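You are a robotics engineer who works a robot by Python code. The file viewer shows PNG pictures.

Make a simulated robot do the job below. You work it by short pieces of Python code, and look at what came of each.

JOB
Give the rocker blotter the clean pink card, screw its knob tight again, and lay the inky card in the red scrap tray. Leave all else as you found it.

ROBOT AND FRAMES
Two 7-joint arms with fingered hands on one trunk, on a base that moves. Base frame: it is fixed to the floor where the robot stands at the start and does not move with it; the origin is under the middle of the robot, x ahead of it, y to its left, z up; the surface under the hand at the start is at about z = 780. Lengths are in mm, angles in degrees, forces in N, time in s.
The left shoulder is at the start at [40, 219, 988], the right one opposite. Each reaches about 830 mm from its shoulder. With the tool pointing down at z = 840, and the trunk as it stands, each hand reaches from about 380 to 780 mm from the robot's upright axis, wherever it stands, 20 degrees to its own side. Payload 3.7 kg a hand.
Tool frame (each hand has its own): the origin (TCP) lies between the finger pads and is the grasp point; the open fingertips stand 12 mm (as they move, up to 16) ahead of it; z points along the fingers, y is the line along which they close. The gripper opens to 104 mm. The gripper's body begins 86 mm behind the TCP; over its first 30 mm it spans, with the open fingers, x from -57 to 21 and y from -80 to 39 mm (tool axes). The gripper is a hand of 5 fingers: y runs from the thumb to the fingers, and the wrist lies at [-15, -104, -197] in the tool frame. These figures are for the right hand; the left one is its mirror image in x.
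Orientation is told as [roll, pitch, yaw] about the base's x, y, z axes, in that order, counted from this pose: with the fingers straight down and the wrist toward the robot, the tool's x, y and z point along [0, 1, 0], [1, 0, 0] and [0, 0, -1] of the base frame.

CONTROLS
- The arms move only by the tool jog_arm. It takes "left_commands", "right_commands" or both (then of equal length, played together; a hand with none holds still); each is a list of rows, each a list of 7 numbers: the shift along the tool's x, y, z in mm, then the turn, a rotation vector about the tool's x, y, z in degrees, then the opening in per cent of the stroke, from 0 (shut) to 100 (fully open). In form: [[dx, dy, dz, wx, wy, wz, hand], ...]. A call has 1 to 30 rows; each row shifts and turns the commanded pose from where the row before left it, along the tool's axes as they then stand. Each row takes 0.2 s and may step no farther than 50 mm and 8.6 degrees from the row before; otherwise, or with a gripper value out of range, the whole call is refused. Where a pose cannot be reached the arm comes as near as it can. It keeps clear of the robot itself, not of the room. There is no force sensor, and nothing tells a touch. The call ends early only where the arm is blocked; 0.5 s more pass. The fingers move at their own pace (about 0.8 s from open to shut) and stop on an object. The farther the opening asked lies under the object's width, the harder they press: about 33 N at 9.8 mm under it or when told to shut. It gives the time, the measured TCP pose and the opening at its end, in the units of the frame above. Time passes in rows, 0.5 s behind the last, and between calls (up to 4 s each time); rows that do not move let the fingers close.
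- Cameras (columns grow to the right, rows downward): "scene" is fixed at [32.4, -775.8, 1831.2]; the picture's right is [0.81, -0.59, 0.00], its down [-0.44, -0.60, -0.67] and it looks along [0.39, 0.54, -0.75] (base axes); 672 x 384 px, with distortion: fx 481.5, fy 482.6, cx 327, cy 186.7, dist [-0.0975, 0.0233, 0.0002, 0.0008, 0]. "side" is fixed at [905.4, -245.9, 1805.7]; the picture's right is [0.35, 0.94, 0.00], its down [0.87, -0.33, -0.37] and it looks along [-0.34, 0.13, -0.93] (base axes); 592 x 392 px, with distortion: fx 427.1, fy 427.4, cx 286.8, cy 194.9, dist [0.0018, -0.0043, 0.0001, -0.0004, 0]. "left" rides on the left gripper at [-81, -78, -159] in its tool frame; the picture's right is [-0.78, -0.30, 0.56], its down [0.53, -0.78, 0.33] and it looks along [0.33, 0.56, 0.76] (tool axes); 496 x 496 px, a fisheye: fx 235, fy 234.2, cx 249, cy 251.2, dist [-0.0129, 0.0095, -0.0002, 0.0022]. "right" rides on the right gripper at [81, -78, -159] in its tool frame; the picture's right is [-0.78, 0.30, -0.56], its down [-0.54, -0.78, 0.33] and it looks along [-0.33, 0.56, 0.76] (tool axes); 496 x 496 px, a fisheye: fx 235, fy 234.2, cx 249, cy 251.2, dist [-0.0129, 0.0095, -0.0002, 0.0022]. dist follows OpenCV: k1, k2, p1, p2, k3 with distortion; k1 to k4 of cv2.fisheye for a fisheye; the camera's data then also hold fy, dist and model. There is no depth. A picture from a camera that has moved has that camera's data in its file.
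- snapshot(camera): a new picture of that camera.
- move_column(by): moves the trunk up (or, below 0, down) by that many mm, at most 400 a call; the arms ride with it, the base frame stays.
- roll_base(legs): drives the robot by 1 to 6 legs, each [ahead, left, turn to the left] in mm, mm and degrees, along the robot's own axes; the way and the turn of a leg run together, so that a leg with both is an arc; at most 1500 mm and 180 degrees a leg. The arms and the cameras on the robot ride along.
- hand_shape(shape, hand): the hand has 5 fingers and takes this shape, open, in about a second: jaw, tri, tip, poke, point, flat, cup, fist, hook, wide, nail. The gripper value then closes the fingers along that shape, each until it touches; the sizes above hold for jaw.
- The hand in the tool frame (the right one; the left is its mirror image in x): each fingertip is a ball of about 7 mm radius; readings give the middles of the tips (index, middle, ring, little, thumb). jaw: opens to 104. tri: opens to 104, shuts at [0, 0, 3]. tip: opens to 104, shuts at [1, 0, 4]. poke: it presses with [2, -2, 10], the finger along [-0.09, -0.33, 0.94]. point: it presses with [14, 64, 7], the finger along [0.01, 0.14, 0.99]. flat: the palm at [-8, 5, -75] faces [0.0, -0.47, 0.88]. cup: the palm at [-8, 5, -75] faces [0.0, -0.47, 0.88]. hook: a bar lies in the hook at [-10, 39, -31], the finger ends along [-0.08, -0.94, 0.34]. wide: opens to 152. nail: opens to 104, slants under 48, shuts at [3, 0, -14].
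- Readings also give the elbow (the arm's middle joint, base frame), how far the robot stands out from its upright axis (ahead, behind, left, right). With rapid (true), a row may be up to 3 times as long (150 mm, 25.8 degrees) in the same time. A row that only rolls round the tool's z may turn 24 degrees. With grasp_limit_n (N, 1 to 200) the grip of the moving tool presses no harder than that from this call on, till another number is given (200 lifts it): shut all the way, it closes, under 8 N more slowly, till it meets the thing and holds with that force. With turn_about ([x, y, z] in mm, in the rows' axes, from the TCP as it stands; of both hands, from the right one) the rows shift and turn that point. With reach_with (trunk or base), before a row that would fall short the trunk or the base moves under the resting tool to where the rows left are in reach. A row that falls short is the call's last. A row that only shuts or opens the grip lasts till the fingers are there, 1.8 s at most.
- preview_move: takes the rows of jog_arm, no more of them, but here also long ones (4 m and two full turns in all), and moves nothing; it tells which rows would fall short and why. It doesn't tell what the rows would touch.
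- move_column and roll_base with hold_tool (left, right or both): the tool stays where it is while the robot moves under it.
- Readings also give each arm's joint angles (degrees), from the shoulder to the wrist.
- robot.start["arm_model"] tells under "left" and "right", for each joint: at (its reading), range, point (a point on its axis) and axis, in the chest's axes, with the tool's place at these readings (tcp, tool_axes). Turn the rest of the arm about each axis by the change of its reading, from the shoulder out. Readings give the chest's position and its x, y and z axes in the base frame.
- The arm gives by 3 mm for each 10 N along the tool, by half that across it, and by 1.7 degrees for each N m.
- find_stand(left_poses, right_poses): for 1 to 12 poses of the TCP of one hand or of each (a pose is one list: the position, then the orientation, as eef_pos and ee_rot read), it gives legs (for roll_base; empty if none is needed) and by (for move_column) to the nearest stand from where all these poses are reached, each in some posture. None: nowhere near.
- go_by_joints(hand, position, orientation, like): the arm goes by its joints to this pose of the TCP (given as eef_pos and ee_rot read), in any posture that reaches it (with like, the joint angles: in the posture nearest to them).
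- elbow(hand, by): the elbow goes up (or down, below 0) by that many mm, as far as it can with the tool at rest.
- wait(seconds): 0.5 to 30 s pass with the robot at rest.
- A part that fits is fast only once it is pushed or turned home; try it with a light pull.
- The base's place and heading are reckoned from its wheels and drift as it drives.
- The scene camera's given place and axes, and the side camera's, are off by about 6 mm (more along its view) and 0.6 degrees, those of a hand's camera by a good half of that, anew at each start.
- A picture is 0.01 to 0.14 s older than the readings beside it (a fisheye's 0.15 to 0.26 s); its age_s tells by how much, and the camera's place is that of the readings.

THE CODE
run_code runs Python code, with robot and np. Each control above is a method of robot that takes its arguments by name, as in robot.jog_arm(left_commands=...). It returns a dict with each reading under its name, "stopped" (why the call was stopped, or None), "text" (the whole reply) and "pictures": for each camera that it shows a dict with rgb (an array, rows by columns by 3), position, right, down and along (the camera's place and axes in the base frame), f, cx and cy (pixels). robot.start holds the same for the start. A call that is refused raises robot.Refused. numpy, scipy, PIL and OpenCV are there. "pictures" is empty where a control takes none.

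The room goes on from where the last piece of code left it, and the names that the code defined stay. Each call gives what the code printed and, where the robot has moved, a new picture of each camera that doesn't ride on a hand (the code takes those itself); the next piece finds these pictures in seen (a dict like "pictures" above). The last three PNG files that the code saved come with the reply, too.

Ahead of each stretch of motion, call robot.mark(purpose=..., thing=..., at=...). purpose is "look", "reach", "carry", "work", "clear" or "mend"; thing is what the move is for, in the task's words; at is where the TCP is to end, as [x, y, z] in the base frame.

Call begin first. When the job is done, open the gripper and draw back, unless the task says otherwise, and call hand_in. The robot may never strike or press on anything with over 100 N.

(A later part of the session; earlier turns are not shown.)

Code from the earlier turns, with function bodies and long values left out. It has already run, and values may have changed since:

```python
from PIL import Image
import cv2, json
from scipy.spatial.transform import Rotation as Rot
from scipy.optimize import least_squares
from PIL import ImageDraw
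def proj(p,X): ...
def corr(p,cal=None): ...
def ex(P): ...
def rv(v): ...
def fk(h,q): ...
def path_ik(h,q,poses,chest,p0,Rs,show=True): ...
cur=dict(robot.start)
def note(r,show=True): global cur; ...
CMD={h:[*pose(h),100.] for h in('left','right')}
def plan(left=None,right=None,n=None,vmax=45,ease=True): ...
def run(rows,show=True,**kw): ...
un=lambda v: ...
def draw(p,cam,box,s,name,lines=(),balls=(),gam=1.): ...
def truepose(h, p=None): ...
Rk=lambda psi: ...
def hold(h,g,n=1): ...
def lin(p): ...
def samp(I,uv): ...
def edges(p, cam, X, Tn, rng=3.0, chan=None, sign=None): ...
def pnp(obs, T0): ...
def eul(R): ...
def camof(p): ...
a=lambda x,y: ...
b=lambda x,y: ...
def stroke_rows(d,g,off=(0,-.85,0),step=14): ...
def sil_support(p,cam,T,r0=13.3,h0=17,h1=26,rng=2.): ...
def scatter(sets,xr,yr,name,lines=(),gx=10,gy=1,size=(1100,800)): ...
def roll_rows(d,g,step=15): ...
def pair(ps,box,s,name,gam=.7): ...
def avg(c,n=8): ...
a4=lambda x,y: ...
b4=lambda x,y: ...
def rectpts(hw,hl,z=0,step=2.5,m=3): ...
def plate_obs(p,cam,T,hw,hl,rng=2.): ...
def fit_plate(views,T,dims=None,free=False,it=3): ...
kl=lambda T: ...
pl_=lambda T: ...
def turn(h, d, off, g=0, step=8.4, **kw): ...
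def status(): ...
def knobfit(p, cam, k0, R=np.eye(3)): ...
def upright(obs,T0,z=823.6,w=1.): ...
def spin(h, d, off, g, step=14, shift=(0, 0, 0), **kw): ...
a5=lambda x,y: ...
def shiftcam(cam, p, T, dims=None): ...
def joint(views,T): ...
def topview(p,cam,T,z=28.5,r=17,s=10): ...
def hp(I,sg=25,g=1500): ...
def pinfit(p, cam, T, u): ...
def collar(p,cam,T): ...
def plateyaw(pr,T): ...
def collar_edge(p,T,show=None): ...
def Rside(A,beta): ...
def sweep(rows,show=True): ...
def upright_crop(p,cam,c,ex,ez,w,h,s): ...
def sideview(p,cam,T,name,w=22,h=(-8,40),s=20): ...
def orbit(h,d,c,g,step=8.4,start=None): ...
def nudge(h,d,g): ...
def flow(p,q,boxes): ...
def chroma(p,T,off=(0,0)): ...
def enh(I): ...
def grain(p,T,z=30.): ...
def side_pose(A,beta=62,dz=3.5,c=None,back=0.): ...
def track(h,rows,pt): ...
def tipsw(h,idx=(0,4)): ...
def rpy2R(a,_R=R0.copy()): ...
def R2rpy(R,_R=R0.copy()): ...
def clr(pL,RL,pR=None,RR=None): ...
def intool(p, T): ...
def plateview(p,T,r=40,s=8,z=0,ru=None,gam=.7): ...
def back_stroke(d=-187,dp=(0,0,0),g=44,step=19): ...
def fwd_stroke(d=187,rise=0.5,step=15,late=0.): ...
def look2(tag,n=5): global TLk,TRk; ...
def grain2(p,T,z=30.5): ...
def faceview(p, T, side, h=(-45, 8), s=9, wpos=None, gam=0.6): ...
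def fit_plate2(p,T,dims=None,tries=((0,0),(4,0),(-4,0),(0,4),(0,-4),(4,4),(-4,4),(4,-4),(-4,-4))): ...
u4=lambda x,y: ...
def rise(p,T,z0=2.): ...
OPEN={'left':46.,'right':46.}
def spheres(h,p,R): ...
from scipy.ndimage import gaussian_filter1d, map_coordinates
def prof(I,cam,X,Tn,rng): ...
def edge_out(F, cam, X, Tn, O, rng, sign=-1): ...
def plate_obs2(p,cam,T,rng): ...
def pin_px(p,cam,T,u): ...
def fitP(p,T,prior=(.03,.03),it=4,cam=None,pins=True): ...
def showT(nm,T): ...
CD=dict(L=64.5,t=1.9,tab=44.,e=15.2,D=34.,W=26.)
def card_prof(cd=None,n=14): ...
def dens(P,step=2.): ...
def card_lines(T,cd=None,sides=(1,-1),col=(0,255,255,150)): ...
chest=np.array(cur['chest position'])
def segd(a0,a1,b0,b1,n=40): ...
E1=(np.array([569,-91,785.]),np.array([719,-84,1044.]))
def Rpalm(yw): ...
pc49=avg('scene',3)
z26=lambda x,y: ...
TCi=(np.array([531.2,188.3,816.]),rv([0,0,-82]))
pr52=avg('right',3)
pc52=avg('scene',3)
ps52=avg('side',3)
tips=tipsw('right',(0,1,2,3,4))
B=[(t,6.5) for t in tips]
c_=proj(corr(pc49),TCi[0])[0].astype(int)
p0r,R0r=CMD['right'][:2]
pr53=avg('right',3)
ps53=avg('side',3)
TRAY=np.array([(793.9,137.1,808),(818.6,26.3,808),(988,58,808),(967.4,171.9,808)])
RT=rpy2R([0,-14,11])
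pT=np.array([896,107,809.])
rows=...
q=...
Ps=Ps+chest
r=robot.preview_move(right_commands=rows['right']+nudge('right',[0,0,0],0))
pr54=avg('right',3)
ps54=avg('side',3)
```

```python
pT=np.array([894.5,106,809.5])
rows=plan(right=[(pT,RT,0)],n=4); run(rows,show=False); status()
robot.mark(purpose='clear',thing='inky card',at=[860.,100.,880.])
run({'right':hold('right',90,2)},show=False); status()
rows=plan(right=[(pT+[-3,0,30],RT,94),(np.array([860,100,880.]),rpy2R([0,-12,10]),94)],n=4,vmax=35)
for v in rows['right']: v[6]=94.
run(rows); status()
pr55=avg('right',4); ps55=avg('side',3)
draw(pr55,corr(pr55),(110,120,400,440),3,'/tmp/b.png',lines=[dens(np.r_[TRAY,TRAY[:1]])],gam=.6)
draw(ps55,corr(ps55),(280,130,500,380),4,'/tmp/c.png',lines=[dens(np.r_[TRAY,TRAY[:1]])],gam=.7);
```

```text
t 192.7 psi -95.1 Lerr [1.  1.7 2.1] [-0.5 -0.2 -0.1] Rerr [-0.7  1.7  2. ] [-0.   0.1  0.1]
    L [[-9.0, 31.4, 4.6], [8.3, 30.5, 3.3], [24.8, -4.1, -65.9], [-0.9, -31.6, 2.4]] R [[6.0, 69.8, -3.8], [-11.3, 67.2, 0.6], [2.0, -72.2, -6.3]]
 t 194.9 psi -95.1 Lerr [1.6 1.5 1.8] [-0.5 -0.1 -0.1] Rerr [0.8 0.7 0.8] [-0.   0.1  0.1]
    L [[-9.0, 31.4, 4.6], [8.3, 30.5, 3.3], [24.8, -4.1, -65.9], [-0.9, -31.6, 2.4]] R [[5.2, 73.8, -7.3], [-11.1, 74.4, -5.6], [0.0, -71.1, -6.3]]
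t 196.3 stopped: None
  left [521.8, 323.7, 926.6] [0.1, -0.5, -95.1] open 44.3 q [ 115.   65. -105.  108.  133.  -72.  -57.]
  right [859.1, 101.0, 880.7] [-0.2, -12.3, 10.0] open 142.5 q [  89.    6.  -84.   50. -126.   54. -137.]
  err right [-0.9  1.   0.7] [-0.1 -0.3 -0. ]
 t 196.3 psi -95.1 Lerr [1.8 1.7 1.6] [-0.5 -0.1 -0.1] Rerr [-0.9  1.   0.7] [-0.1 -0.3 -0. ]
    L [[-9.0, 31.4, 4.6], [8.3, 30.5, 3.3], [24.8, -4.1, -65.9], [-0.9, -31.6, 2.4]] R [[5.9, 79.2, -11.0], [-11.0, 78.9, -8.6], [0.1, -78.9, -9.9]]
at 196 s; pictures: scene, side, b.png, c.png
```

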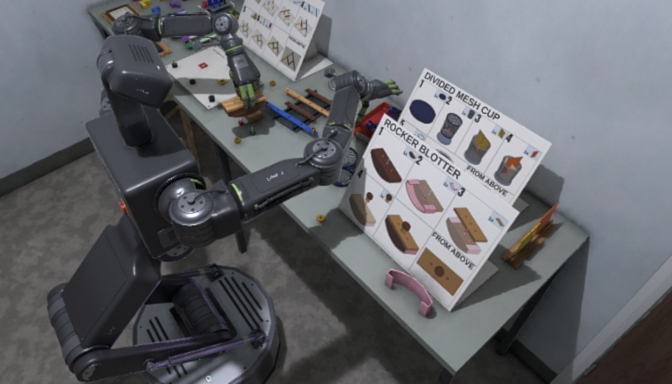

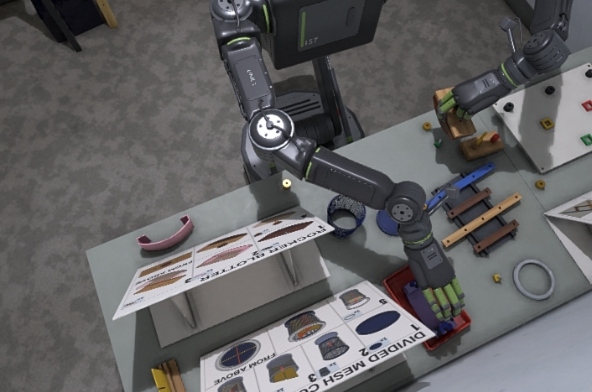

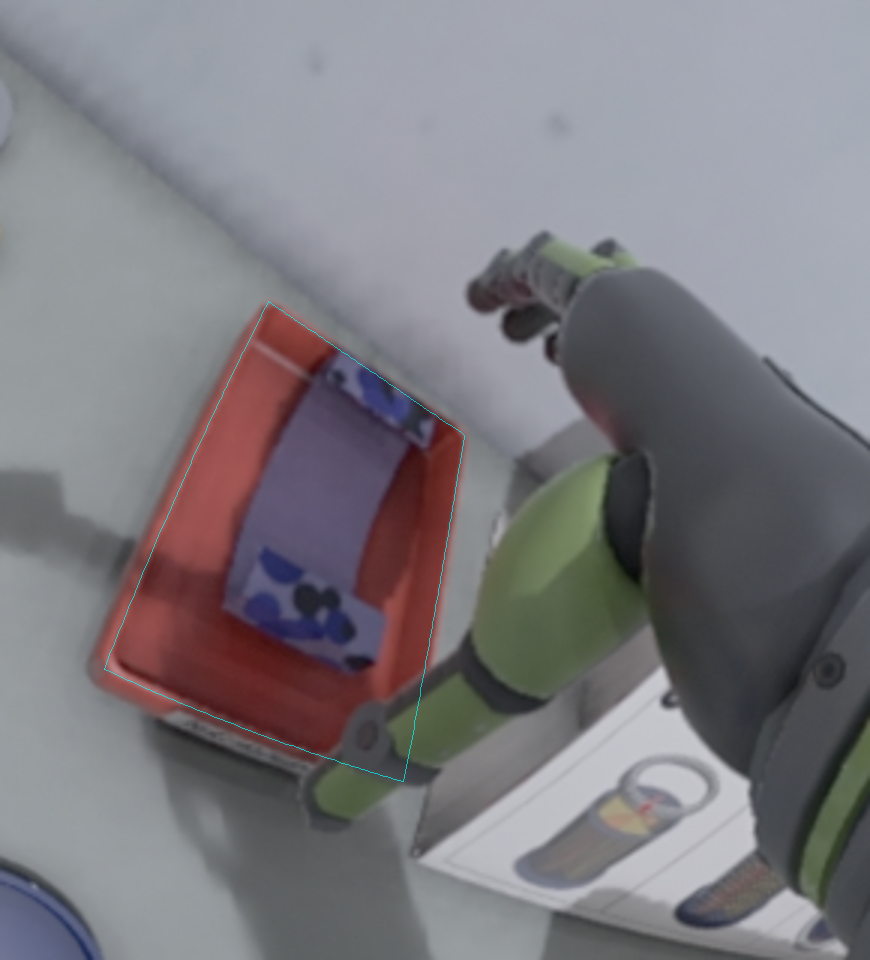

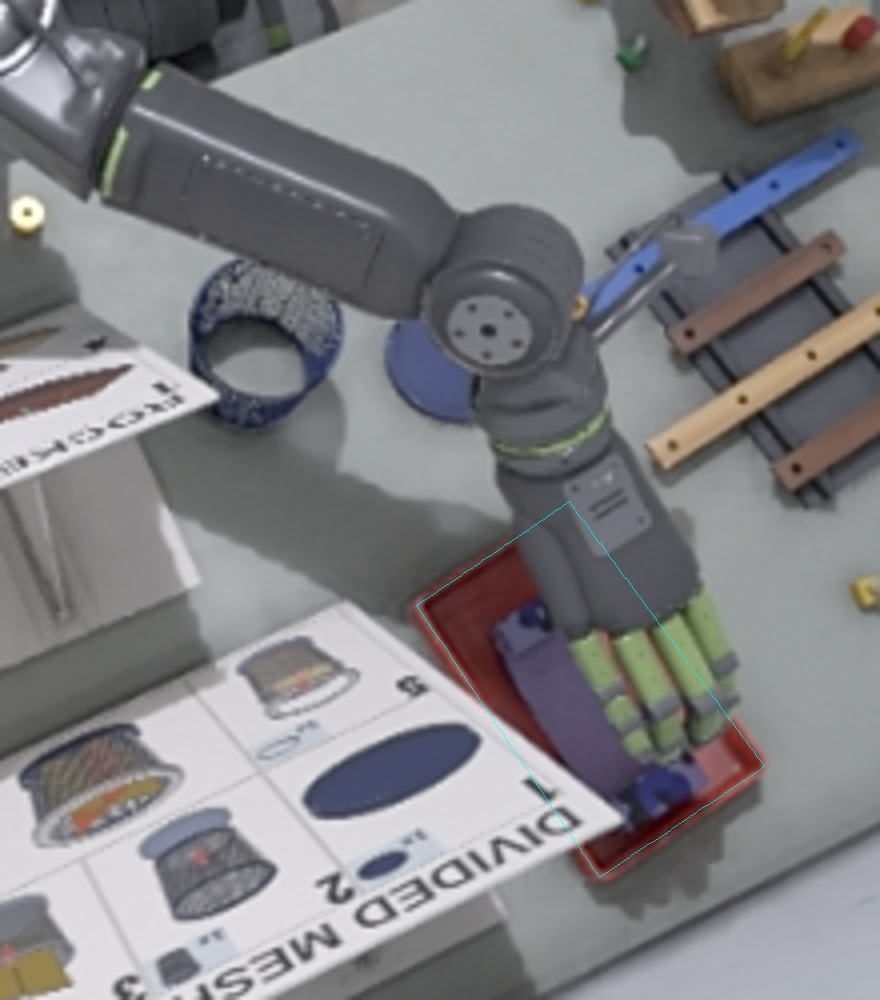

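```python
chest=np.array(cur['chest position']); qR=np.array(cur['right_joint angles'])
hP=-np.array([np.cos(np.radians(7.7)),np.sin(np.radians(7.7)),0]); wP=np.array([0,0,1.]); uP=np.cross(hP,wP)
TP=(np.array([523,-419.4,808.]),np.c_[wP,uP,hP]); print(uP,np.linalg.det(TP[1]))
def wallpose(T,s,depth=8.,cd=None):
    # pinch on the arc at u=s, fingers outside, hand along -w
    cd=cd or CD; sg=cd['D']-cd['e']; R_=(cd['L']**2+sg*sg)/(2*sg); a_=np.arcsin(s/R_); Rm=R_-cd['t']/2
    c=np.array([cd['W']-depth+3.0,Rm*np.sin(a_),-cd['D']+R_-Rm*np.cos(a_)]); y=np.array([0,np.sin(a_),-np.cos(a_)]); z=np.array([-1.,0,0])
    Rl=np.c_[np.cross(y,z),y,z]; return T[0]+T[1]@c,T[1]@Rl
for s in(0,-12,-20,-28):
    p_,R_=wallpose(TP,s); print(s,p_.round(1),np.round(R2rpy(R_),1))
    path_ik('right',qR,[('a',[680,90,915],rpy2R([0,-5,5])),('b',[535,10,915],rpy2R([0,0,0])),('c',[520,-150,905],rpy2R([0,0,-5])),('d',[530,-330,890],R_),('e',p_+[0,0,45],R_),('f',p_,R_)],chest,*CMD['right'][:2])
print(robot.find_stand(right_poses=[[*wallpose(TP,-20)[0],*R2rpy(wallpose(TP,-20)[1])]])['text'][:300])
```

```text
[-0.1  1.   0. ] 1.0
0 [ 555.8 -415.   829. ] [0.  0.  7.7]
a          [  98.   23.  -90.   99. -122.   80. -106.] err 0.0 0.0 worst 0.0 elb [ 472. -215. 1087.] wr [ 560.   64. 1102.]
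b          [ 105.   40.  -90.  132. -112.   91.  -88.] err 0.0 0.0 worst 0.0 elb [ 422. -298. 1110.] wr [ 430.   -5. 1112.]
c          [ 106.   75.  -93.  139. -112.   82. -109.] err 0.0 0.0 worst 0.0 elb [ 273. -411. 1071.] wr [ 415. -156. 1102.]
d          [ 102.   99.  -92.  116.  -94.   63. -169.] err 0.0 0.0 worst 0.0 elb [ 147. -426. 1037.] wr [ 428. -359. 1087.]
e          [  97.   96.  -91.   96.  -85.   59. -172.] err 10.9 16.2 worst 27.1 elb [ 164. -427. 1041.] wr [ 455. -444. 1072.]
f          [  94.   96.  -96.   96.  -85.   51. -172.] err 11.5 17.2 worst 28.7 elb [ 163. -427. 1040.] wr [ 455. -444. 1027.]
-12 [ 556.8 -426.8  829. ] [0. 0. 2.]
a          [  98.   23.  -90.   99. -122.   80. -106.] err 0.0 0.0 worst 0.0 elb [ 472. -215. 1087.] wr [ 560.   64. 1102.]
b          [ 105.   40.  -90.  132. -112.   91.  -88.] err 0.0 0.0 worst 0.0 elb [ 422. -298. 1110.] wr [ 430.   -5. 1112.]
c          [ 106.   75.  -93.  139. -112.   82. -109.] err 0.0 0.0 worst 0.0 elb [ 273. -411. 1071.] wr [ 415. -156. 1102.]
d          [ 102.   99.  -92.  118.  -98.   64. -161.] err 0.0 0.0 worst 0.0 elb [ 148. -426. 1037.] wr [ 426. -349. 1087.]
e          [  96.   96.  -90.   96.  -89.   59. -172.] err 6.6 9.9 worst 16.5 elb [ 162. -427. 1042.] wr [ 453. -446. 1072.]
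f          [  86.   96.  -90.   97.  -89.   50. -172.] err 6.8 10.1 worst 16.9 elb [ 161. -427. 1044.] wr [ 453. -446. 1027.]
-20 [ 556.8 -434.9  829. ] [ 0.   0.  -1.9]
a          [  98.   23.  -90.   99. -122.   80. -106.] err 0.0 0.0 worst 0.0 elb [ 472. -215. 1087.] wr [ 560.   64. 1102.]
b          [ 105.   40.  -90.  132. -112.   91.  -88.] err 0.0 0.0 worst 0.0 elb [ 422. -298. 1110.] wr [ 430.   -5. 1112.]
c          [ 106.   75.  -93.  139. -112.   82. -109.] err 0.0 0.0 worst 0.0 elb [ 273. -411. 1071.] wr [ 415. -156. 1102.]
d          [ 102.   99.  -92.  119. -101.   66. -155.] err 0.0 0.0 worst 0.0 elb [ 149. -426. 1037.] wr [ 425. -342. 1087.]
e          [  94.   96.  -89.   96.  -91.   59. -172.] err 3.8 5.6 worst 9.4 elb [ 161. -427. 1042.] wr [ 452. -446. 1071.]
f          [  82.   96.  -86.   97.  -91.   49. -172.] err 3.5 5.3 worst 9.1 elb [ 160. -427. 1047.] wr [ 452. -446. 1026.]
-28 [ 556.2 -442.9  829. ] [ 0.   0.  -5.8]
a          [  98.   23.  -90.   99. -122.   80. -106.] err 0.0 0.0 worst 0.0 elb [ 472. -215. 1087.] wr [ 560.   64. 1102.]
b          [ 105.   40.  -90.  132. -112.   91.  -88.] err 0.0 0.0 worst 0.0 elb [ 422. -298. 1110.] wr [ 430.   -5. 1112.]
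c          [ 106.   75.  -93.  139. -112.   82. -109.] err 0.0 0.0 worst 0.0 elb [ 273. -411. 1071.] wr [ 415. -156. 1102.]
d          [ 102.   98.  -92.  120. -104.   67. -149.] err 0.0 0.0 worst 0.0 elb [ 150. -427. 1037.] wr [ 424. -334. 1087.]
e          [  94.   96.  -88.   96.  -94.   59. -172.] err 0.9 1.3 worst 2.1 elb [ 159. -427. 1043.] wr [ 451. -447. 1071.]
f          [  80.   97.  -85.   97.  -94.   49. -172.] err 0.3 0.4 worst 1.4 elb [ 159. -427. 1048.] wr [ 451. -447. 1026.]
legs: []
by: 0.0
at 196 s; pictures: scene, side
```

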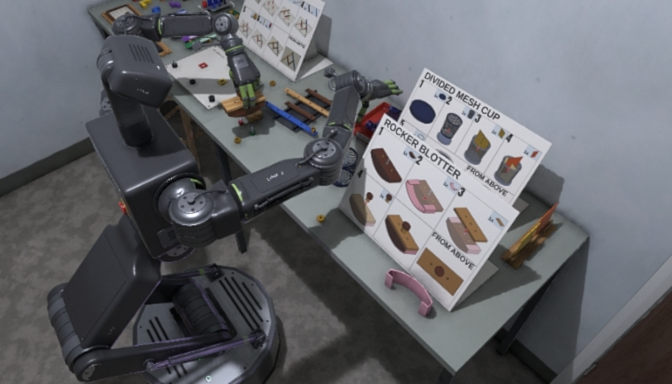

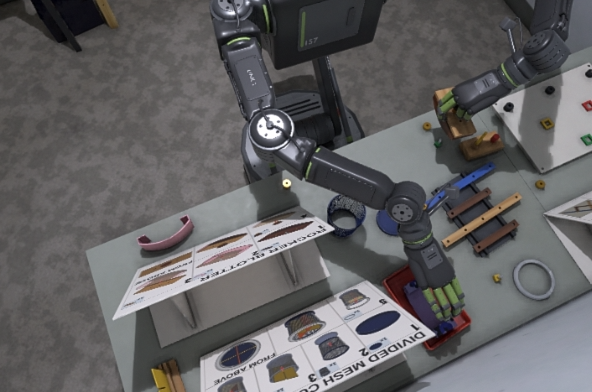

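```python
def wallpose(T,s,depth=8.,lean=0.,cd=None):
    cd=cd or CD; sg=cd['D']-cd['e']; R_=(cd['L']**2+sg*sg)/(2*sg); a_=np.arcsin(s/R_); Rm=R_-cd['t']/2
    c=np.array([cd['W']-depth,Rm*np.sin(a_),-cd['D']+R_-Rm*np.cos(a_)]); y=np.array([0,np.sin(a_),-np.cos(a_)]); z=np.array([-1.,0,0])
    Rl=np.c_[np.cross(y,z),y,z]@rv([0,lean,0]); c=c-Rl[:,2]*3.; return T[0]+T[1]@c,T[1]@Rl
for s in(-8,-20):
  for lean in(-30,-20,-10,10,20):
    p_,R_=wallpose(TP,s,lean=lean)
    q=path_ik('right',qR,[('a',[680,90,915],rpy2R([0,-5,5])),('b',[535,10,915],rpy2R([0,0,0])),('c',[520,-150,905],rpy2R([0,0,-5])),('d',[530,-330,890],R_),('e',p_+[0,0,45],R_),('f',p_,R_)],chest,*CMD['right'][:2],show=False)
    x,Rx,Ps,As=fk('right',q[-1]); print(s,lean,np.round(R2rpy(R_),1),q[-2].round(0),q[-1].round(0),'err',np.linalg.norm(x+chest-p_).round(1))
```

```text
-8 -30 [-30.    0.    3.9] [  97.   95.  -95.  116. -128.   64. -165.] [  90.   95.  -97.  116. -134.   58. -159.] err 0.0
-8 -20 [-20.    0.    3.9] [  98.   96.  -93.  110. -115.   61. -171.] [  91.   96.  -95.  110. -120.   53. -166.] err 0.0
-8 -10 [-10.    0.    3.9] [  89.   96.  -84.  104. -101.   58. -172.] [  68.   97.  -74.  104. -102.   48. -172.] err 1.4
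-8 10 [10.   0.   3.9] [ 108.   95. -103.   88.  -76.   61. -172.] [ 111.   95. -113.   88.  -74.   54. -172.] err 14.3
-8 20 [20.   0.   3.9] [ 118.   93. -114.   79.  -63.   64. -172.] [ 114.   92. -119.   79.  -58.   56. -172.] err 20.2
-20 -30 [-30.    0.   -1.9] [  98.   94.  -96.  114. -130.   68. -160.] [  92.   93.  -99.  114. -136.   61. -154.] err 0.0
-20 -20 [-20.    0.   -1.9] [  98.   95.  -94.  109. -118.   64. -165.] [  92.   95.  -96.  109. -122.   56. -160.] err 0.0
-20 -10 [-10.    0.   -1.9] [  98.   96.  -93.  103. -105.   61. -171.] [  92.   96.  -95.  103. -108.   52. -168.] err 0.0
-20 10 [10.   0.  -1.9] [ 102.   96.  -97.   89.  -79.   59. -172.] [ 105.   96. -107.   89.  -78.   52. -172.] err 9.8
-20 20 [20.  -0.  -1.9] [ 117.   95. -112.   81.  -67.   62. -172.] [ 121.   95. -124.   80.  -63.   55. -172.] err 15.5
at 196 s; pictures: none, as the robot has not moved
```

```python
pW,RW=wallpose(TP,-14,lean=-18); print(pW,R2rpy(RW))
robot.mark(purpose='reach',thing='clean pink card',at=pW.tolist())
r=robot.hand_shape(shape='tri',hand='right'); note(r,False); CMD['right'][2]=100.
rows=plan(right=[(np.array([690,88,915.]),rpy2R([0,-6,5]),70),(np.array([540,10,915.]),rpy2R([-3,0,0]),45),(np.array([518,-150,905.]),rpy2R([-10,0,-3]),30),(np.array([532,-330,892.]),RW,26),(pW-RW[:,2]*38+[-3,0,0],RW,26)],vmax=47)
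OPEN.update(right=50); sweep(rows)
r=robot.preview_move(right_commands=rows['right']); print(len(rows['right']),r['text'][:400])
```

```text
[ 556.8 -427.9  828.9] [-18.   0.   1.]
closest hands (115.1, 4, 'palm', 'cam')
{('right', 'cam'): (979, 20, [467.0, -285.0, 1001.0]), ('right', 'wrist'): (1009, 20, [449.0, -371.0, 1057.0]), ('right', 'palm'): (927, 20, [543.0, -398.0, 969.0]), ('right', 'litmcp'): (934, 20, [584.0, -439.0, 946.0])}
21 every row is in reach
right fingertips at the last pose, as now bent (base frame): [[613.0, -407.0, 861.0], [614.0, -425.0, 865.0], [548.0, -424.0, 923.0], [546.0, -432.0, 934.0], [494.0, -416.0, 865.0]]
at 198 s; pictures: scene, side
```

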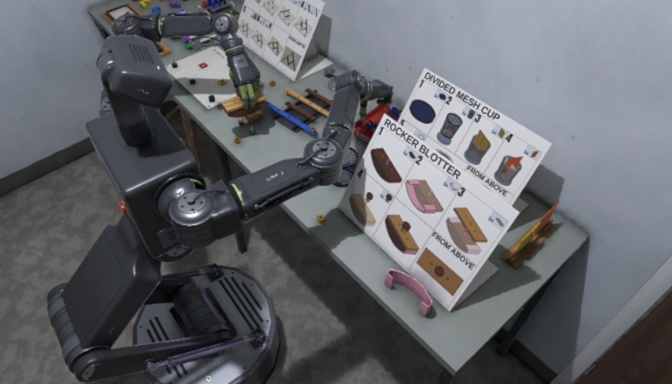

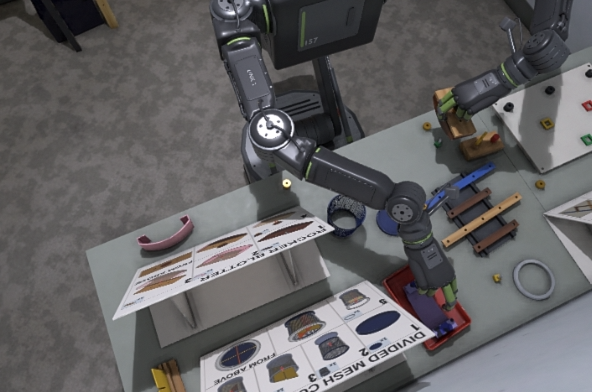

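```python
run(rows); status()
r=robot.wait(seconds=.5); note(r,False)
pr56=avg('right',8); pc56=avg('scene',3); status()
c_=proj(corr(pr56),TP[0])[0].astype(int); print(c_)
tips=tipsw('right',(0,1,4)); B=[(t,6.5) for t in tips]
draw(pr56,corr(pr56),(c_[0]-80,c_[1]-80,c_[0]+80,c_[1]+80),6,'/tmp/b.png',lines=card_lines(TP),balls=B,gam=.7)
draw(pr56,corr(pr56),(c_[0]-80,c_[1]-80,c_[0]+80,c_[1]+80),6,'/tmp/a.png',gam=.8);
```

```text
t 202.5 stopped: None
  left [521.9, 322.2, 927.9] [0.2, -0.4, -95.1] open 44.3 q [ 115.   65. -105.  108.  133.  -72.  -57.]
  right [554.3, -416.7, 866.2] [-17.8, -0.1, 1.1] open 24.8 q [  83.   96.  -80.  111. -114.   61. -166.]
  err right [ 0.7 -0.5  1.2] [ 0.2 -0.1  0.1]
 t 202.5 psi -95.1 Lerr [1.9 0.2 2.9] [-0.4 -0.2 -0.1] Rerr [ 0.7 -0.5  1.2] [ 0.2 -0.1  0.1]
    L [[-9.0, 31.4, 4.6], [8.3, 30.5, 3.3], [24.8, -4.1, -65.9], [-0.9, -31.6, 2.4]] R [[8.4, 20.9, 4.2], [-8.7, 21.5, 4.5], [0.1, -22.5, 3.2]]
 t 203.0 psi -95.1 Lerr [1.9 0.2 2.8] [-0.4 -0.1 -0.1] Rerr [ 0.4 -1.   0.8] [ 0.  -0.1 -0. ]
    L [[-9.0, 31.4, 4.6], [8.3, 30.5, 3.3], [24.8, -4.1, -65.9], [-0.9, -31.6, 2.4]] R [[8.4, 20.9, 4.2], [-8.7, 21.5, 4.5], [0.1, -22.5, 3.2]]
[193 320]
at 203 s; pictures: scene, side, b.png, a.png
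```

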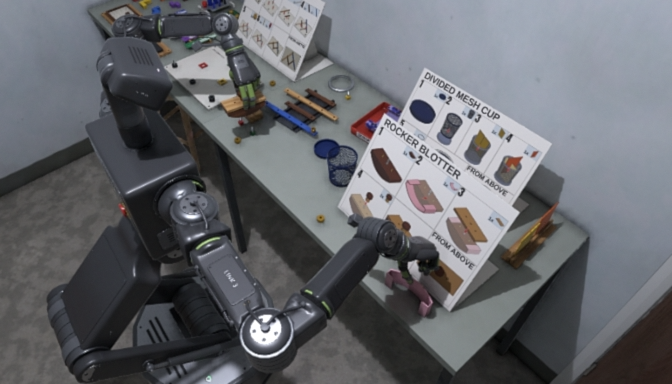

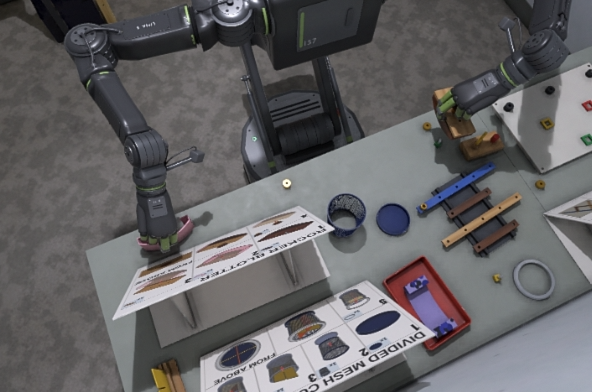

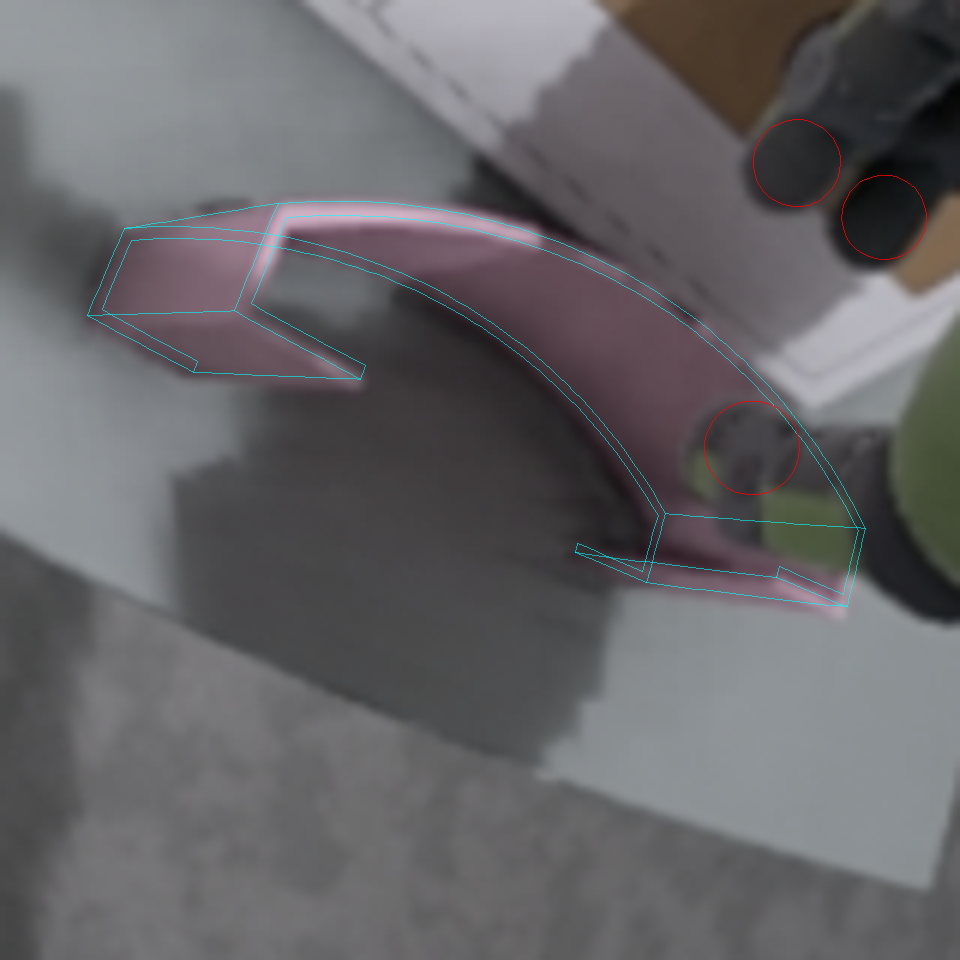

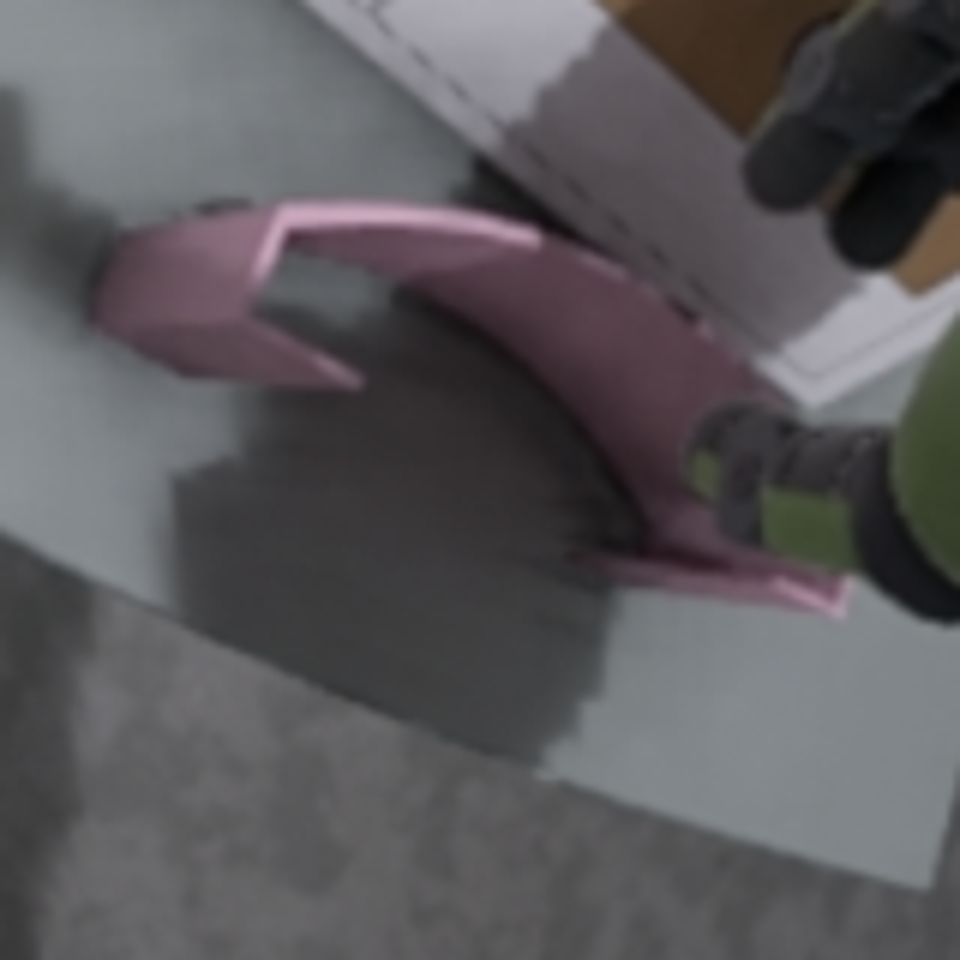

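```python
def card_geom(cd):
    o,i=card_prof(cd,n=12); W=cd['W']; P=[];Tn=[]
    for s in(1,-1):
        for prof_ in(o,i):
            for k,(a_,b_) in enumerate(zip(prof_,prof_[1:])):
                n=7 if k in(0,len(prof_)-2) else 5 if k in(1,len(prof_)-3) else 2
                for f in(np.arange(n)+.5)/n if n==2 else np.linspace(.15,.85,n):
                    P.append([s*W,*(a_+(b_-a_)*f)]); Tn.append([0,*un(b_-a_)])
    for u,h in[o[0],o[1],o[2],o[-1],o[-2],o[-3],i[0],i[-1]]:
        for f in np.linspace(-.9,.9,14): P.append([f*W,u,h]); Tn.append([1,0,0])
    return np.array(P),np.array(Tn,float)
def card_quads(cd):
    o,i=card_prof(cd,n=12); W=cd['W']; loop=np.r_[o,i[::-1],o[:1]]; Q=[]
    for a_,b_ in zip(loop,loop[1:]):
        for w0,w1 in zip(np.linspace(-W,W,5),np.linspace(-W,W,5)[1:]): Q.append([[w0,*a_],[w0,*b_],[w1,*b_],[w1,*a_]])
    for s in(1,-1):
        for k in range(len(o)-1): Q.append([[s*W,*o[k]],[s*W,*o[k+1]],[s*W,*i[k+1]],[s*W,*i[k]]])
    return np.array(Q)
def mask_of(cam,Q,S=6):
    uv=proj(cam,Q.reshape(-1,3)).reshape(-1,4,2); H,Wd=np.asarray(cam['rgb']).shape[:2]; M=np.zeros((H*S,Wd*S),np.uint8)
    for q in uv: cv2.fillConvexPoly(M,np.round(((q+.5)*S-.5)*16).astype(np.int32),1,shift=4)
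    return lambda p:M[np.clip(np.round((p[:,1]+.5)*S-.5).astype(int),0,H*S-1),np.clip(np.round((p[:,0]+.5)*S-.5).astype(int),0,Wd*S-1)]
def card_obs(p,cam,T,cd,rng):
    P,Tn=card_geom(cd); X=P@T[1].T+T[0]; inside=mask_of(cam,card_quads(cd)@T[1].T+T[0])
    uv,t,n=prof(None,cam,X,Tn@T[1].T,rng); a1=inside(uv+.5*n)|inside(uv+2.5*n); a2=inside(uv-.5*n)|inside(uv-2.5*n); sil=np.where(a1!=a2)[0]
    n=(n*np.where(a1,-1,1)[:,None])[sil]; uv=uv[sil]; t=t[sil]
    I=np.asarray(p['rgb'],float); F=(I[...,0]*.65+I[...,2]*.35-I[...,1]); 
    s=np.arange(-rng-1,rng+1.01,.1); al=np.array([-1,0,1.]); G=uv[:,None,None,:]+s[None,:,None,None]*n[:,None,None,:]+al[None,None,:,None]*t[:,None,None,:]
    V=map_coordinates(F,[G[...,1],G[...,0]],order=3,mode='nearest').mean(2); D=-gaussian_filter1d(V,5,axis=1,order=1)*10; D[:,:10]=0; D[:,-10:]=0; k=D.argmax(1)
    e=uv+s[k][:,None]*n; ci=samp(I.astype(np.float32),e-1.6*n); pk=(ci[:,0]>ci[:,1]*1.15)&(ci[:,2]>ci[:,1]*1.04)
    ok=(k>10)&(k<len(s)-11)&(D.max(1)>2.5)&pk
    return sil[ok],e[ok],n[ok]
def fitC(views,T,cd,free=(),prior=(.02,.02),it=5,extra=None):
    T0=T; cd=dict(cd); cd0=dict(cd)
    for k in range(it):
        obs=[(cam,*card_obs(p,cam,T,cd,4. if k==0 else 2.5 if k==1 else 1.5)) for p,cam in views]
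        def un_(x):
            c=dict(cd); c.update({f:cd[f]+x[6+j] for j,f in enumerate(free)}); return (T[0]+x[:3],rv(x[3:6])@T[1]),c
        def f(x):
            T_,c=un_(x); P=card_geom(c)[0] if free else P0; dr=np.degrees(Rot.from_matrix(T_[1]@T0[1].T).as_rotvec())
            return np.concatenate([((proj(cam,P[i]@T_[1].T+T_[0])-e)*n).sum(1) for cam,i,e,n in obs]+[(T_[0]-T0[0])*prior[0],dr*prior[1],[(c[f]-cd0[f])*.05 for f in free]]+([extra(T_,c)] if extra else []))
        P0=card_geom(cd)[0]; r=least_squares(f,np.zeros(6+len(free)),loss='soft_l1',f_scale=.25); T,cd=un_(r.x)
    fitC.info=(round(float(np.median(np.abs(r.fun))),2),[len(o[1]) for o in obs]); fitC.obs=obs
    return T,cd
CD=dict(L=64.3,t=2.,tab=44.,e=15.,D=34.,W=27.)
cr=corr(pr56)
T1,c1=fitC([(pr56,cr)],TP,CD); print(T1[0].round(1),T1[1].round(3).tolist(),fitC.info)
T2,c2=fitC([(pr56,cr)],T1,CD,free=('D','e','W','tab','t')); print(T2[0].round(1),T2[1].round(3).tolist(),{k:round(v,2) for k,v in c2.items()},fitC.info)
def drawfit(p,cam,T,cd,box,s,name,gam=.7,obs=None,lines=()):
    im=draw(p,cam,box,s,None,lines=card_lines(T,cd,col=(0,255,255,110))+list(lines),gam=gam); d=ImageDraw.Draw(im)
    if obs is not None:
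        for x,y in (obs-box[:2]+.5)*s-.5: d.ellipse([x-1.5,y-1.5,x+1.5,y+1.5],fill=(255,255,0))
    if name: im.save(name)
    return im
drawfit(pr56,cr,T2,c2,(c_[0]-72,c_[1]-55,c_[0]+72,c_[1]+35),9,'/tmp/b.png',obs=fitC.obs[0][2]);
```

```text
[ 520.2 -416.3  814.6] [[-0.009, -0.136, -0.991], [-0.003, 0.991, -0.136], [1.0, 0.002, -0.009]] (0.3, [126])
[ 522.3 -420.8  804.9] [[-0.004, -0.129, -0.992], [0.002, 0.992, -0.129], [1.0, -0.002, -0.004]] {'L': 64.3, 't': np.float64(1.98), 'tab': np.float64(43.95), 'e': np.float64(16.76), 'D': np.float64(36.29), 'W': np.float64(27.24)} (0.1, [133])
at 203 s; pictures: b.png
```

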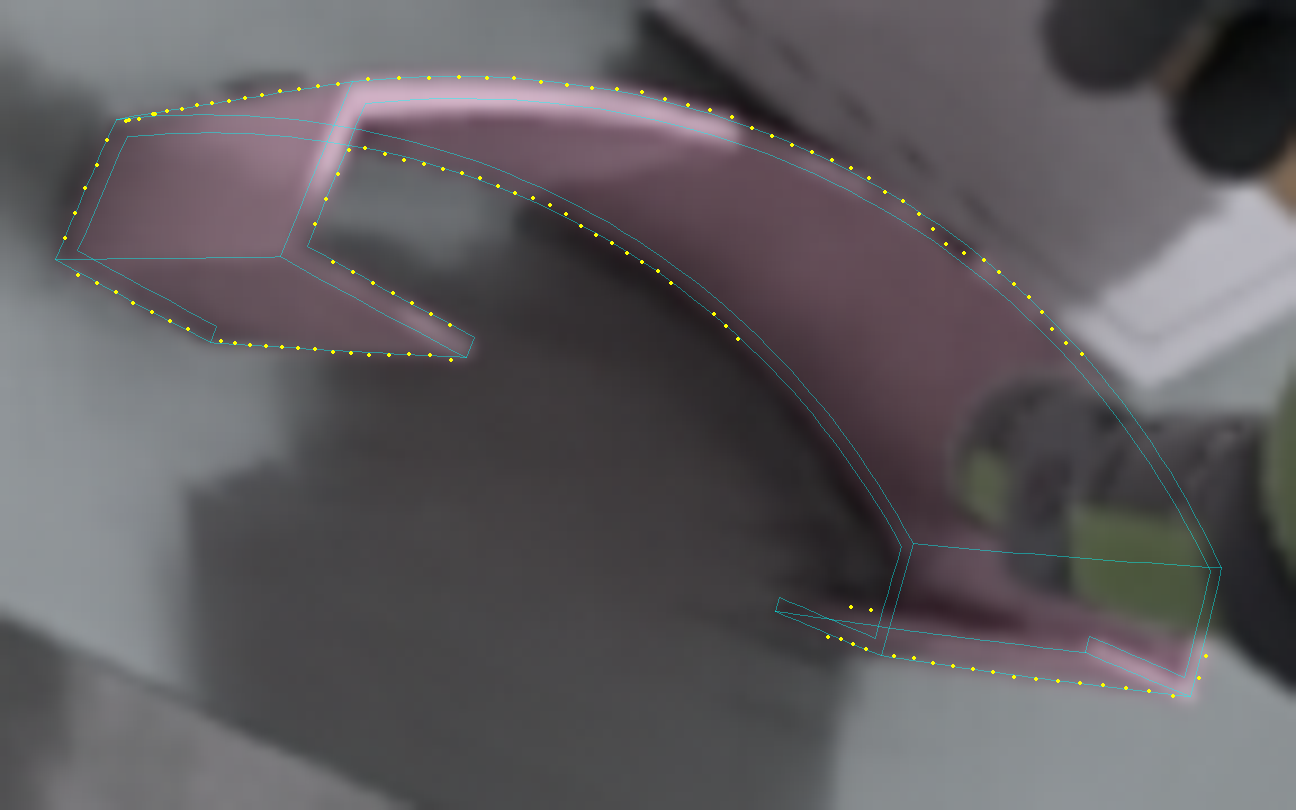

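```python
CD=dict(L=64.,t=2.,tab=43.8,e=16.7,D=36.1,W=27.1)
TP,_=fitC([(pr56,cr)],T2,CD,prior=(.02,.5)); print(TP[0].round(1),TP[1].round(3).tolist(),fitC.info)
t_,R_=intool(pr56,TP); Tc=(CMD['right'][0]+CMD['right'][1]@t_,CMD['right'][1]@R_); print(Tc[0].round(1),Tc[1].round(3).tolist())
yw=np.degrees(np.arctan2(-Tc[1][1,2],-Tc[1][0,2])); hP=-np.array([np.cos(np.radians(yw)),np.sin(np.radians(yw)),0]); Tc=(Tc[0],np.c_[wP,np.cross(hP,wP),hP])
pW,RW=wallpose(Tc,-14,depth=9,lean=-18); pW=pW+RW[:,1]*.6; print(yw,pW,R2rpy(RW))
robot.mark(purpose='reach',thing='clean pink card',at=pW.tolist())
rows=plan(right=[(pW-RW[:,2]*18,RW,22),(pW,RW,16)],n=4)
run(rows,show=False,grasp_limit_n=15); status()
r=robot.wait(seconds=.5); note(r,False)
pr57=avg('right',5); cr=corr(pr57)
T_,_=fitC([(pr57,cr)],TP,CD,prior=(.02,.3)); t_,R_=intool(pr57,T_); print(T_[0].round(1),fitC.info)
print('tips in card frame',[(R_.T@(np.array(cur['right_fingertips'][i])-t_)).round(1).tolist() for i in(0,1,4)])
tips=tipsw('right',(0,1,4)); c_=proj(cr,T_[0])[0].astype(int); print(c_)
drawfit(pr57,cr,T_,CD,(c_[0]-85,c_[1]-85,c_[0]+85,c_[1]+45),7,'/tmp/b.png',obs=fitC.obs[0][2]);
```

```text
[ 522.  -420.1  806. ] [[-0.005, -0.129, -0.992], [0.002, 0.992, -0.129], [1.0, -0.002, -0.004]] (0.1, [133])
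[ 523.4 -420.3  806.4] [[-0.002, -0.127, -0.992], [0.003, 0.992, -0.127], [1.0, -0.003, -0.002]]
7.284164661335207 [ 559.7 -428.8  827.3] [-18.    0.    0.3]
 t 205.0 psi -95.1 Lerr [1.9 0.2 2.8] [-0.4 -0.1 -0.1] Rerr [ 1.3  0.1 -0. ] [ 0.2 -0.1  0.3]
    L [[-9.0, 31.4, 4.6], [8.3, 30.5, 3.3], [24.8, -4.1, -65.9], [-0.9, -31.6, 2.4]] R [[8.5, 15.2, 3.8], [-8.8, 16.1, 4.3], [0.4, -18.5, 3.9]]
[ 526.9 -417.7  807.1] (0.15, [117])
tips in card frame [[14.5, -6.1, -48.7], [20.2, -23.5, -47.5], [18.5, -12.5, -15.8]]
[206 320]
at 206 s; pictures: scene, side, b.png
```

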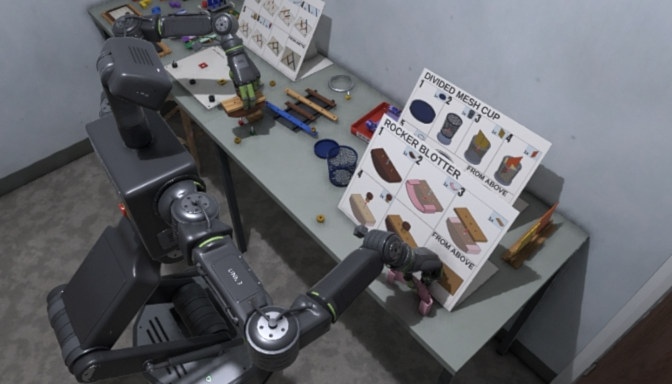

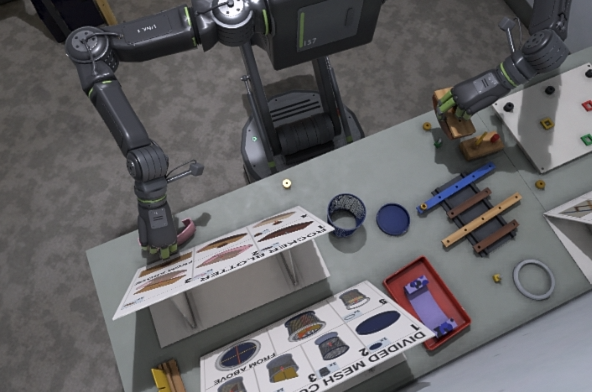

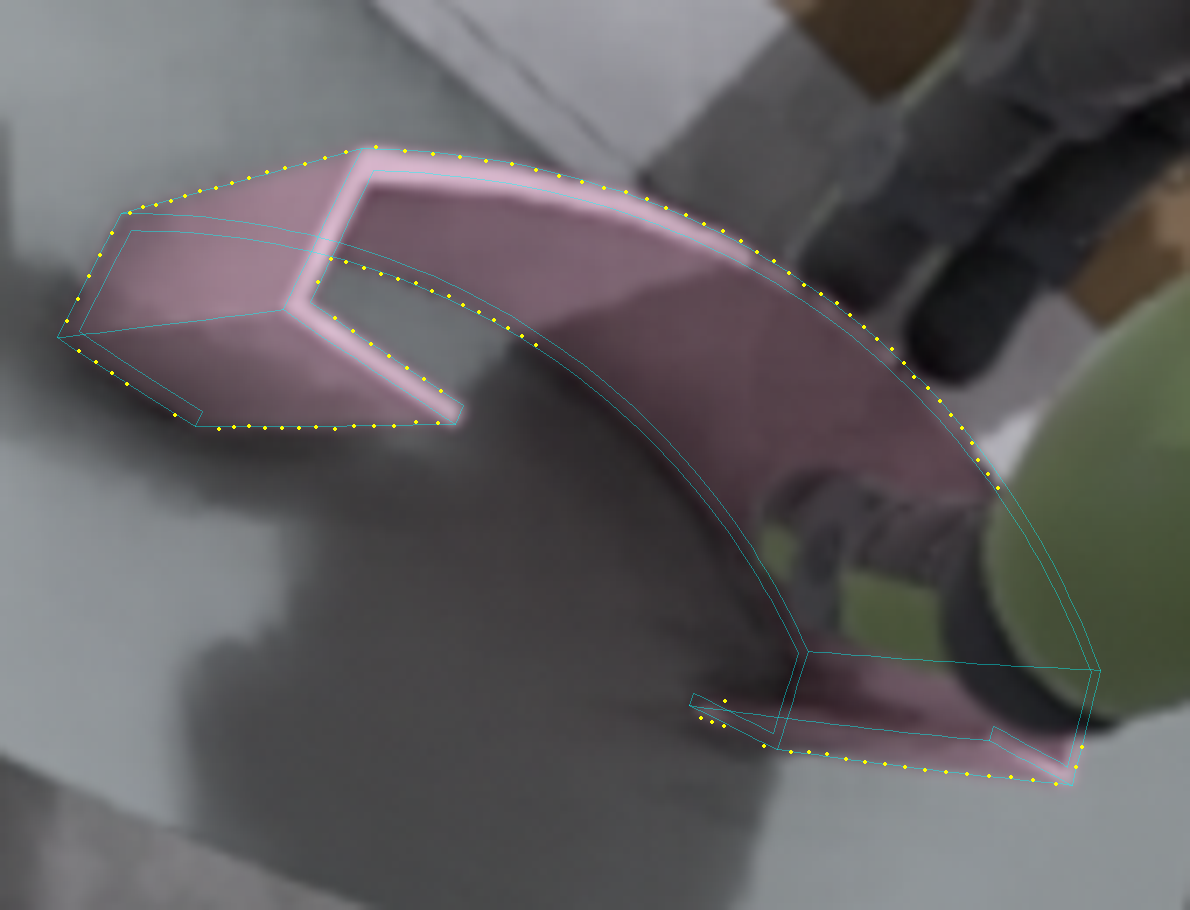

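```python
def card_prof(cd=None,n=14):
    cd=cd or CD; L,t,tab,e,D=cd['L'],cd['t'],cd['tab'],cd['e'],cd['D']; ta=cd.get('ta',t); te=cd.get('te',t); s=D-e; R=(L*L+s*s)/(2*s)
    u=np.linspace(-L,L,2*n+1); outer=np.r_[[[-tab,0],[-L,0]],np.c_[u,-D+R-np.sqrt(R*R-u*u)],[[L,0],[tab,0]]]
    u=np.linspace(-L+te,L-te,2*n+1); inner=np.r_[[[-tab,-t],[-L+te,-t]],np.c_[u,-D+R-np.sqrt((R-ta)**2-u*u)],[[L-te,-t],[tab,-t]]]
    return outer,inner
def cardview(p,cam,T,w,s=10,ur=(-70,70),hr=(8,-44),gam=.8,cd=None):
    a_,b_=np.meshgrid(np.arange(ur[0],ur[1],1/s),np.arange(hr[0],hr[1],-1/s)); X=np.c_[np.full(a_.size,w),a_.ravel(),b_.ravel()]@T[1].T+T[0]
    I=samp(np.asarray(p['rgb'],np.float32),proj(cam,X)).reshape(*a_.shape,3); im=Image.fromarray((255*(np.clip(I,0,255)/255)**gam).astype(np.uint8)); d=ImageDraw.Draw(im,'RGBA')
    for P in card_prof(cd or CD): d.line([((u-ur[0])*s,(hr[0]-h)*s) for u,h in P],fill=(0,255,255,120))
    return np.array(im),I
T57,c57=fitC([(pr57,cr)],T_,dict(CD,ta=2.,te=2.),free=('D','e','W','tab','t','ta','te')); print(T57[0].round(1),T57[1].round(3).tolist(),{k:round(float(v),2) for k,v in c57.items()},fitC.info)
T56,c56=fitC([(pr56,corr(pr56))],TP,dict(CD,ta=2.,te=2.),free=('D','e','W','tab','t','ta','te')); print(T56[0].round(1),T56[1].round(3).tolist(),{k:round(float(v),2) for k,v in c56.items()},fitC.info)
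im,I=cardview(pr57,cr,T57,c57['W'],cd=c57); im2,_=cardview(pr56,corr(pr56),T56,c56['W'],cd=c56); Image.fromarray(np.vstack([im,im2])).save('/tmp/a.png')
L_=(I.mean(2)/255)**2.2
def fwhm(v,s=10):
    k=v.argmax(); l=v[max(k-35,0)]; r=v[min(k+35,len(v)-1)]; i=k
    while v[i]>(v[k]+l)/2: i-=1
    j=k
    while v[j]>(v[k]+r)/2: j+=1
    return i/s,j/s
for u in(35,45,50,55):
    v=L_[:,int((u+70)*10)]; print(u,'tab',[round(8-x,1) for x in fwhm(v[:160])] if u>45 else '','arc',[round(8-16-x,1) for x in fwhm(v[160:])], 'model',[round(np.interp(u,P[2:-2,0],P[2:-2,1]),1) for P in card_prof(c57)])
print('end',[round(x+55,1) for x in fwhm(L_[170,1250:])])
```

```text
[ 526.8 -417.4  807.7] [[0.006, -0.063, -0.998], [0.0, 0.998, -0.063], [1.0, -0.0, 0.006]] {'L': 64.0, 't': 1.83, 'tab': 43.65, 'e': 16.45, 'D': 36.17, 'W': 26.59, 'ta': 1.95, 'te': 1.98} (0.09, [118])
[ 522.2 -420.5  805. ] [[-0.007, -0.127, -0.992], [0.01, 0.992, -0.127], [1.0, -0.011, -0.006]] {'L': 64.0, 't': 1.98, 'tab': 43.47, 'e': 16.62, 'D': 36.23, 'W': 27.46, 'ta': 1.9, 'te': 2.38} (0.11, [132])
35 tab  arc [np.float64(-28.0), np.float64(-30.5)] model [np.float64(-30.6), np.float64(-28.6)]
45 tab  arc [np.float64(-23.6), np.float64(-26.2)] model [np.float64(-26.9), np.float64(-24.7)]
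50 tab [np.float64(0.2), np.float64(-1.6)] arc [np.float64(-21.3), np.float64(-24.1)] model [np.float64(-24.6), np.float64(-22.4)]
55 tab [np.float64(0.2), np.float64(-1.6)] arc [np.float64(-18.6), np.float64(-21.4)] model [np.float64(-22.0), np.float64(-19.7)]
end [np.float64(62.3), np.float64(64.1)]
at 206 s; pictures: a.png
```

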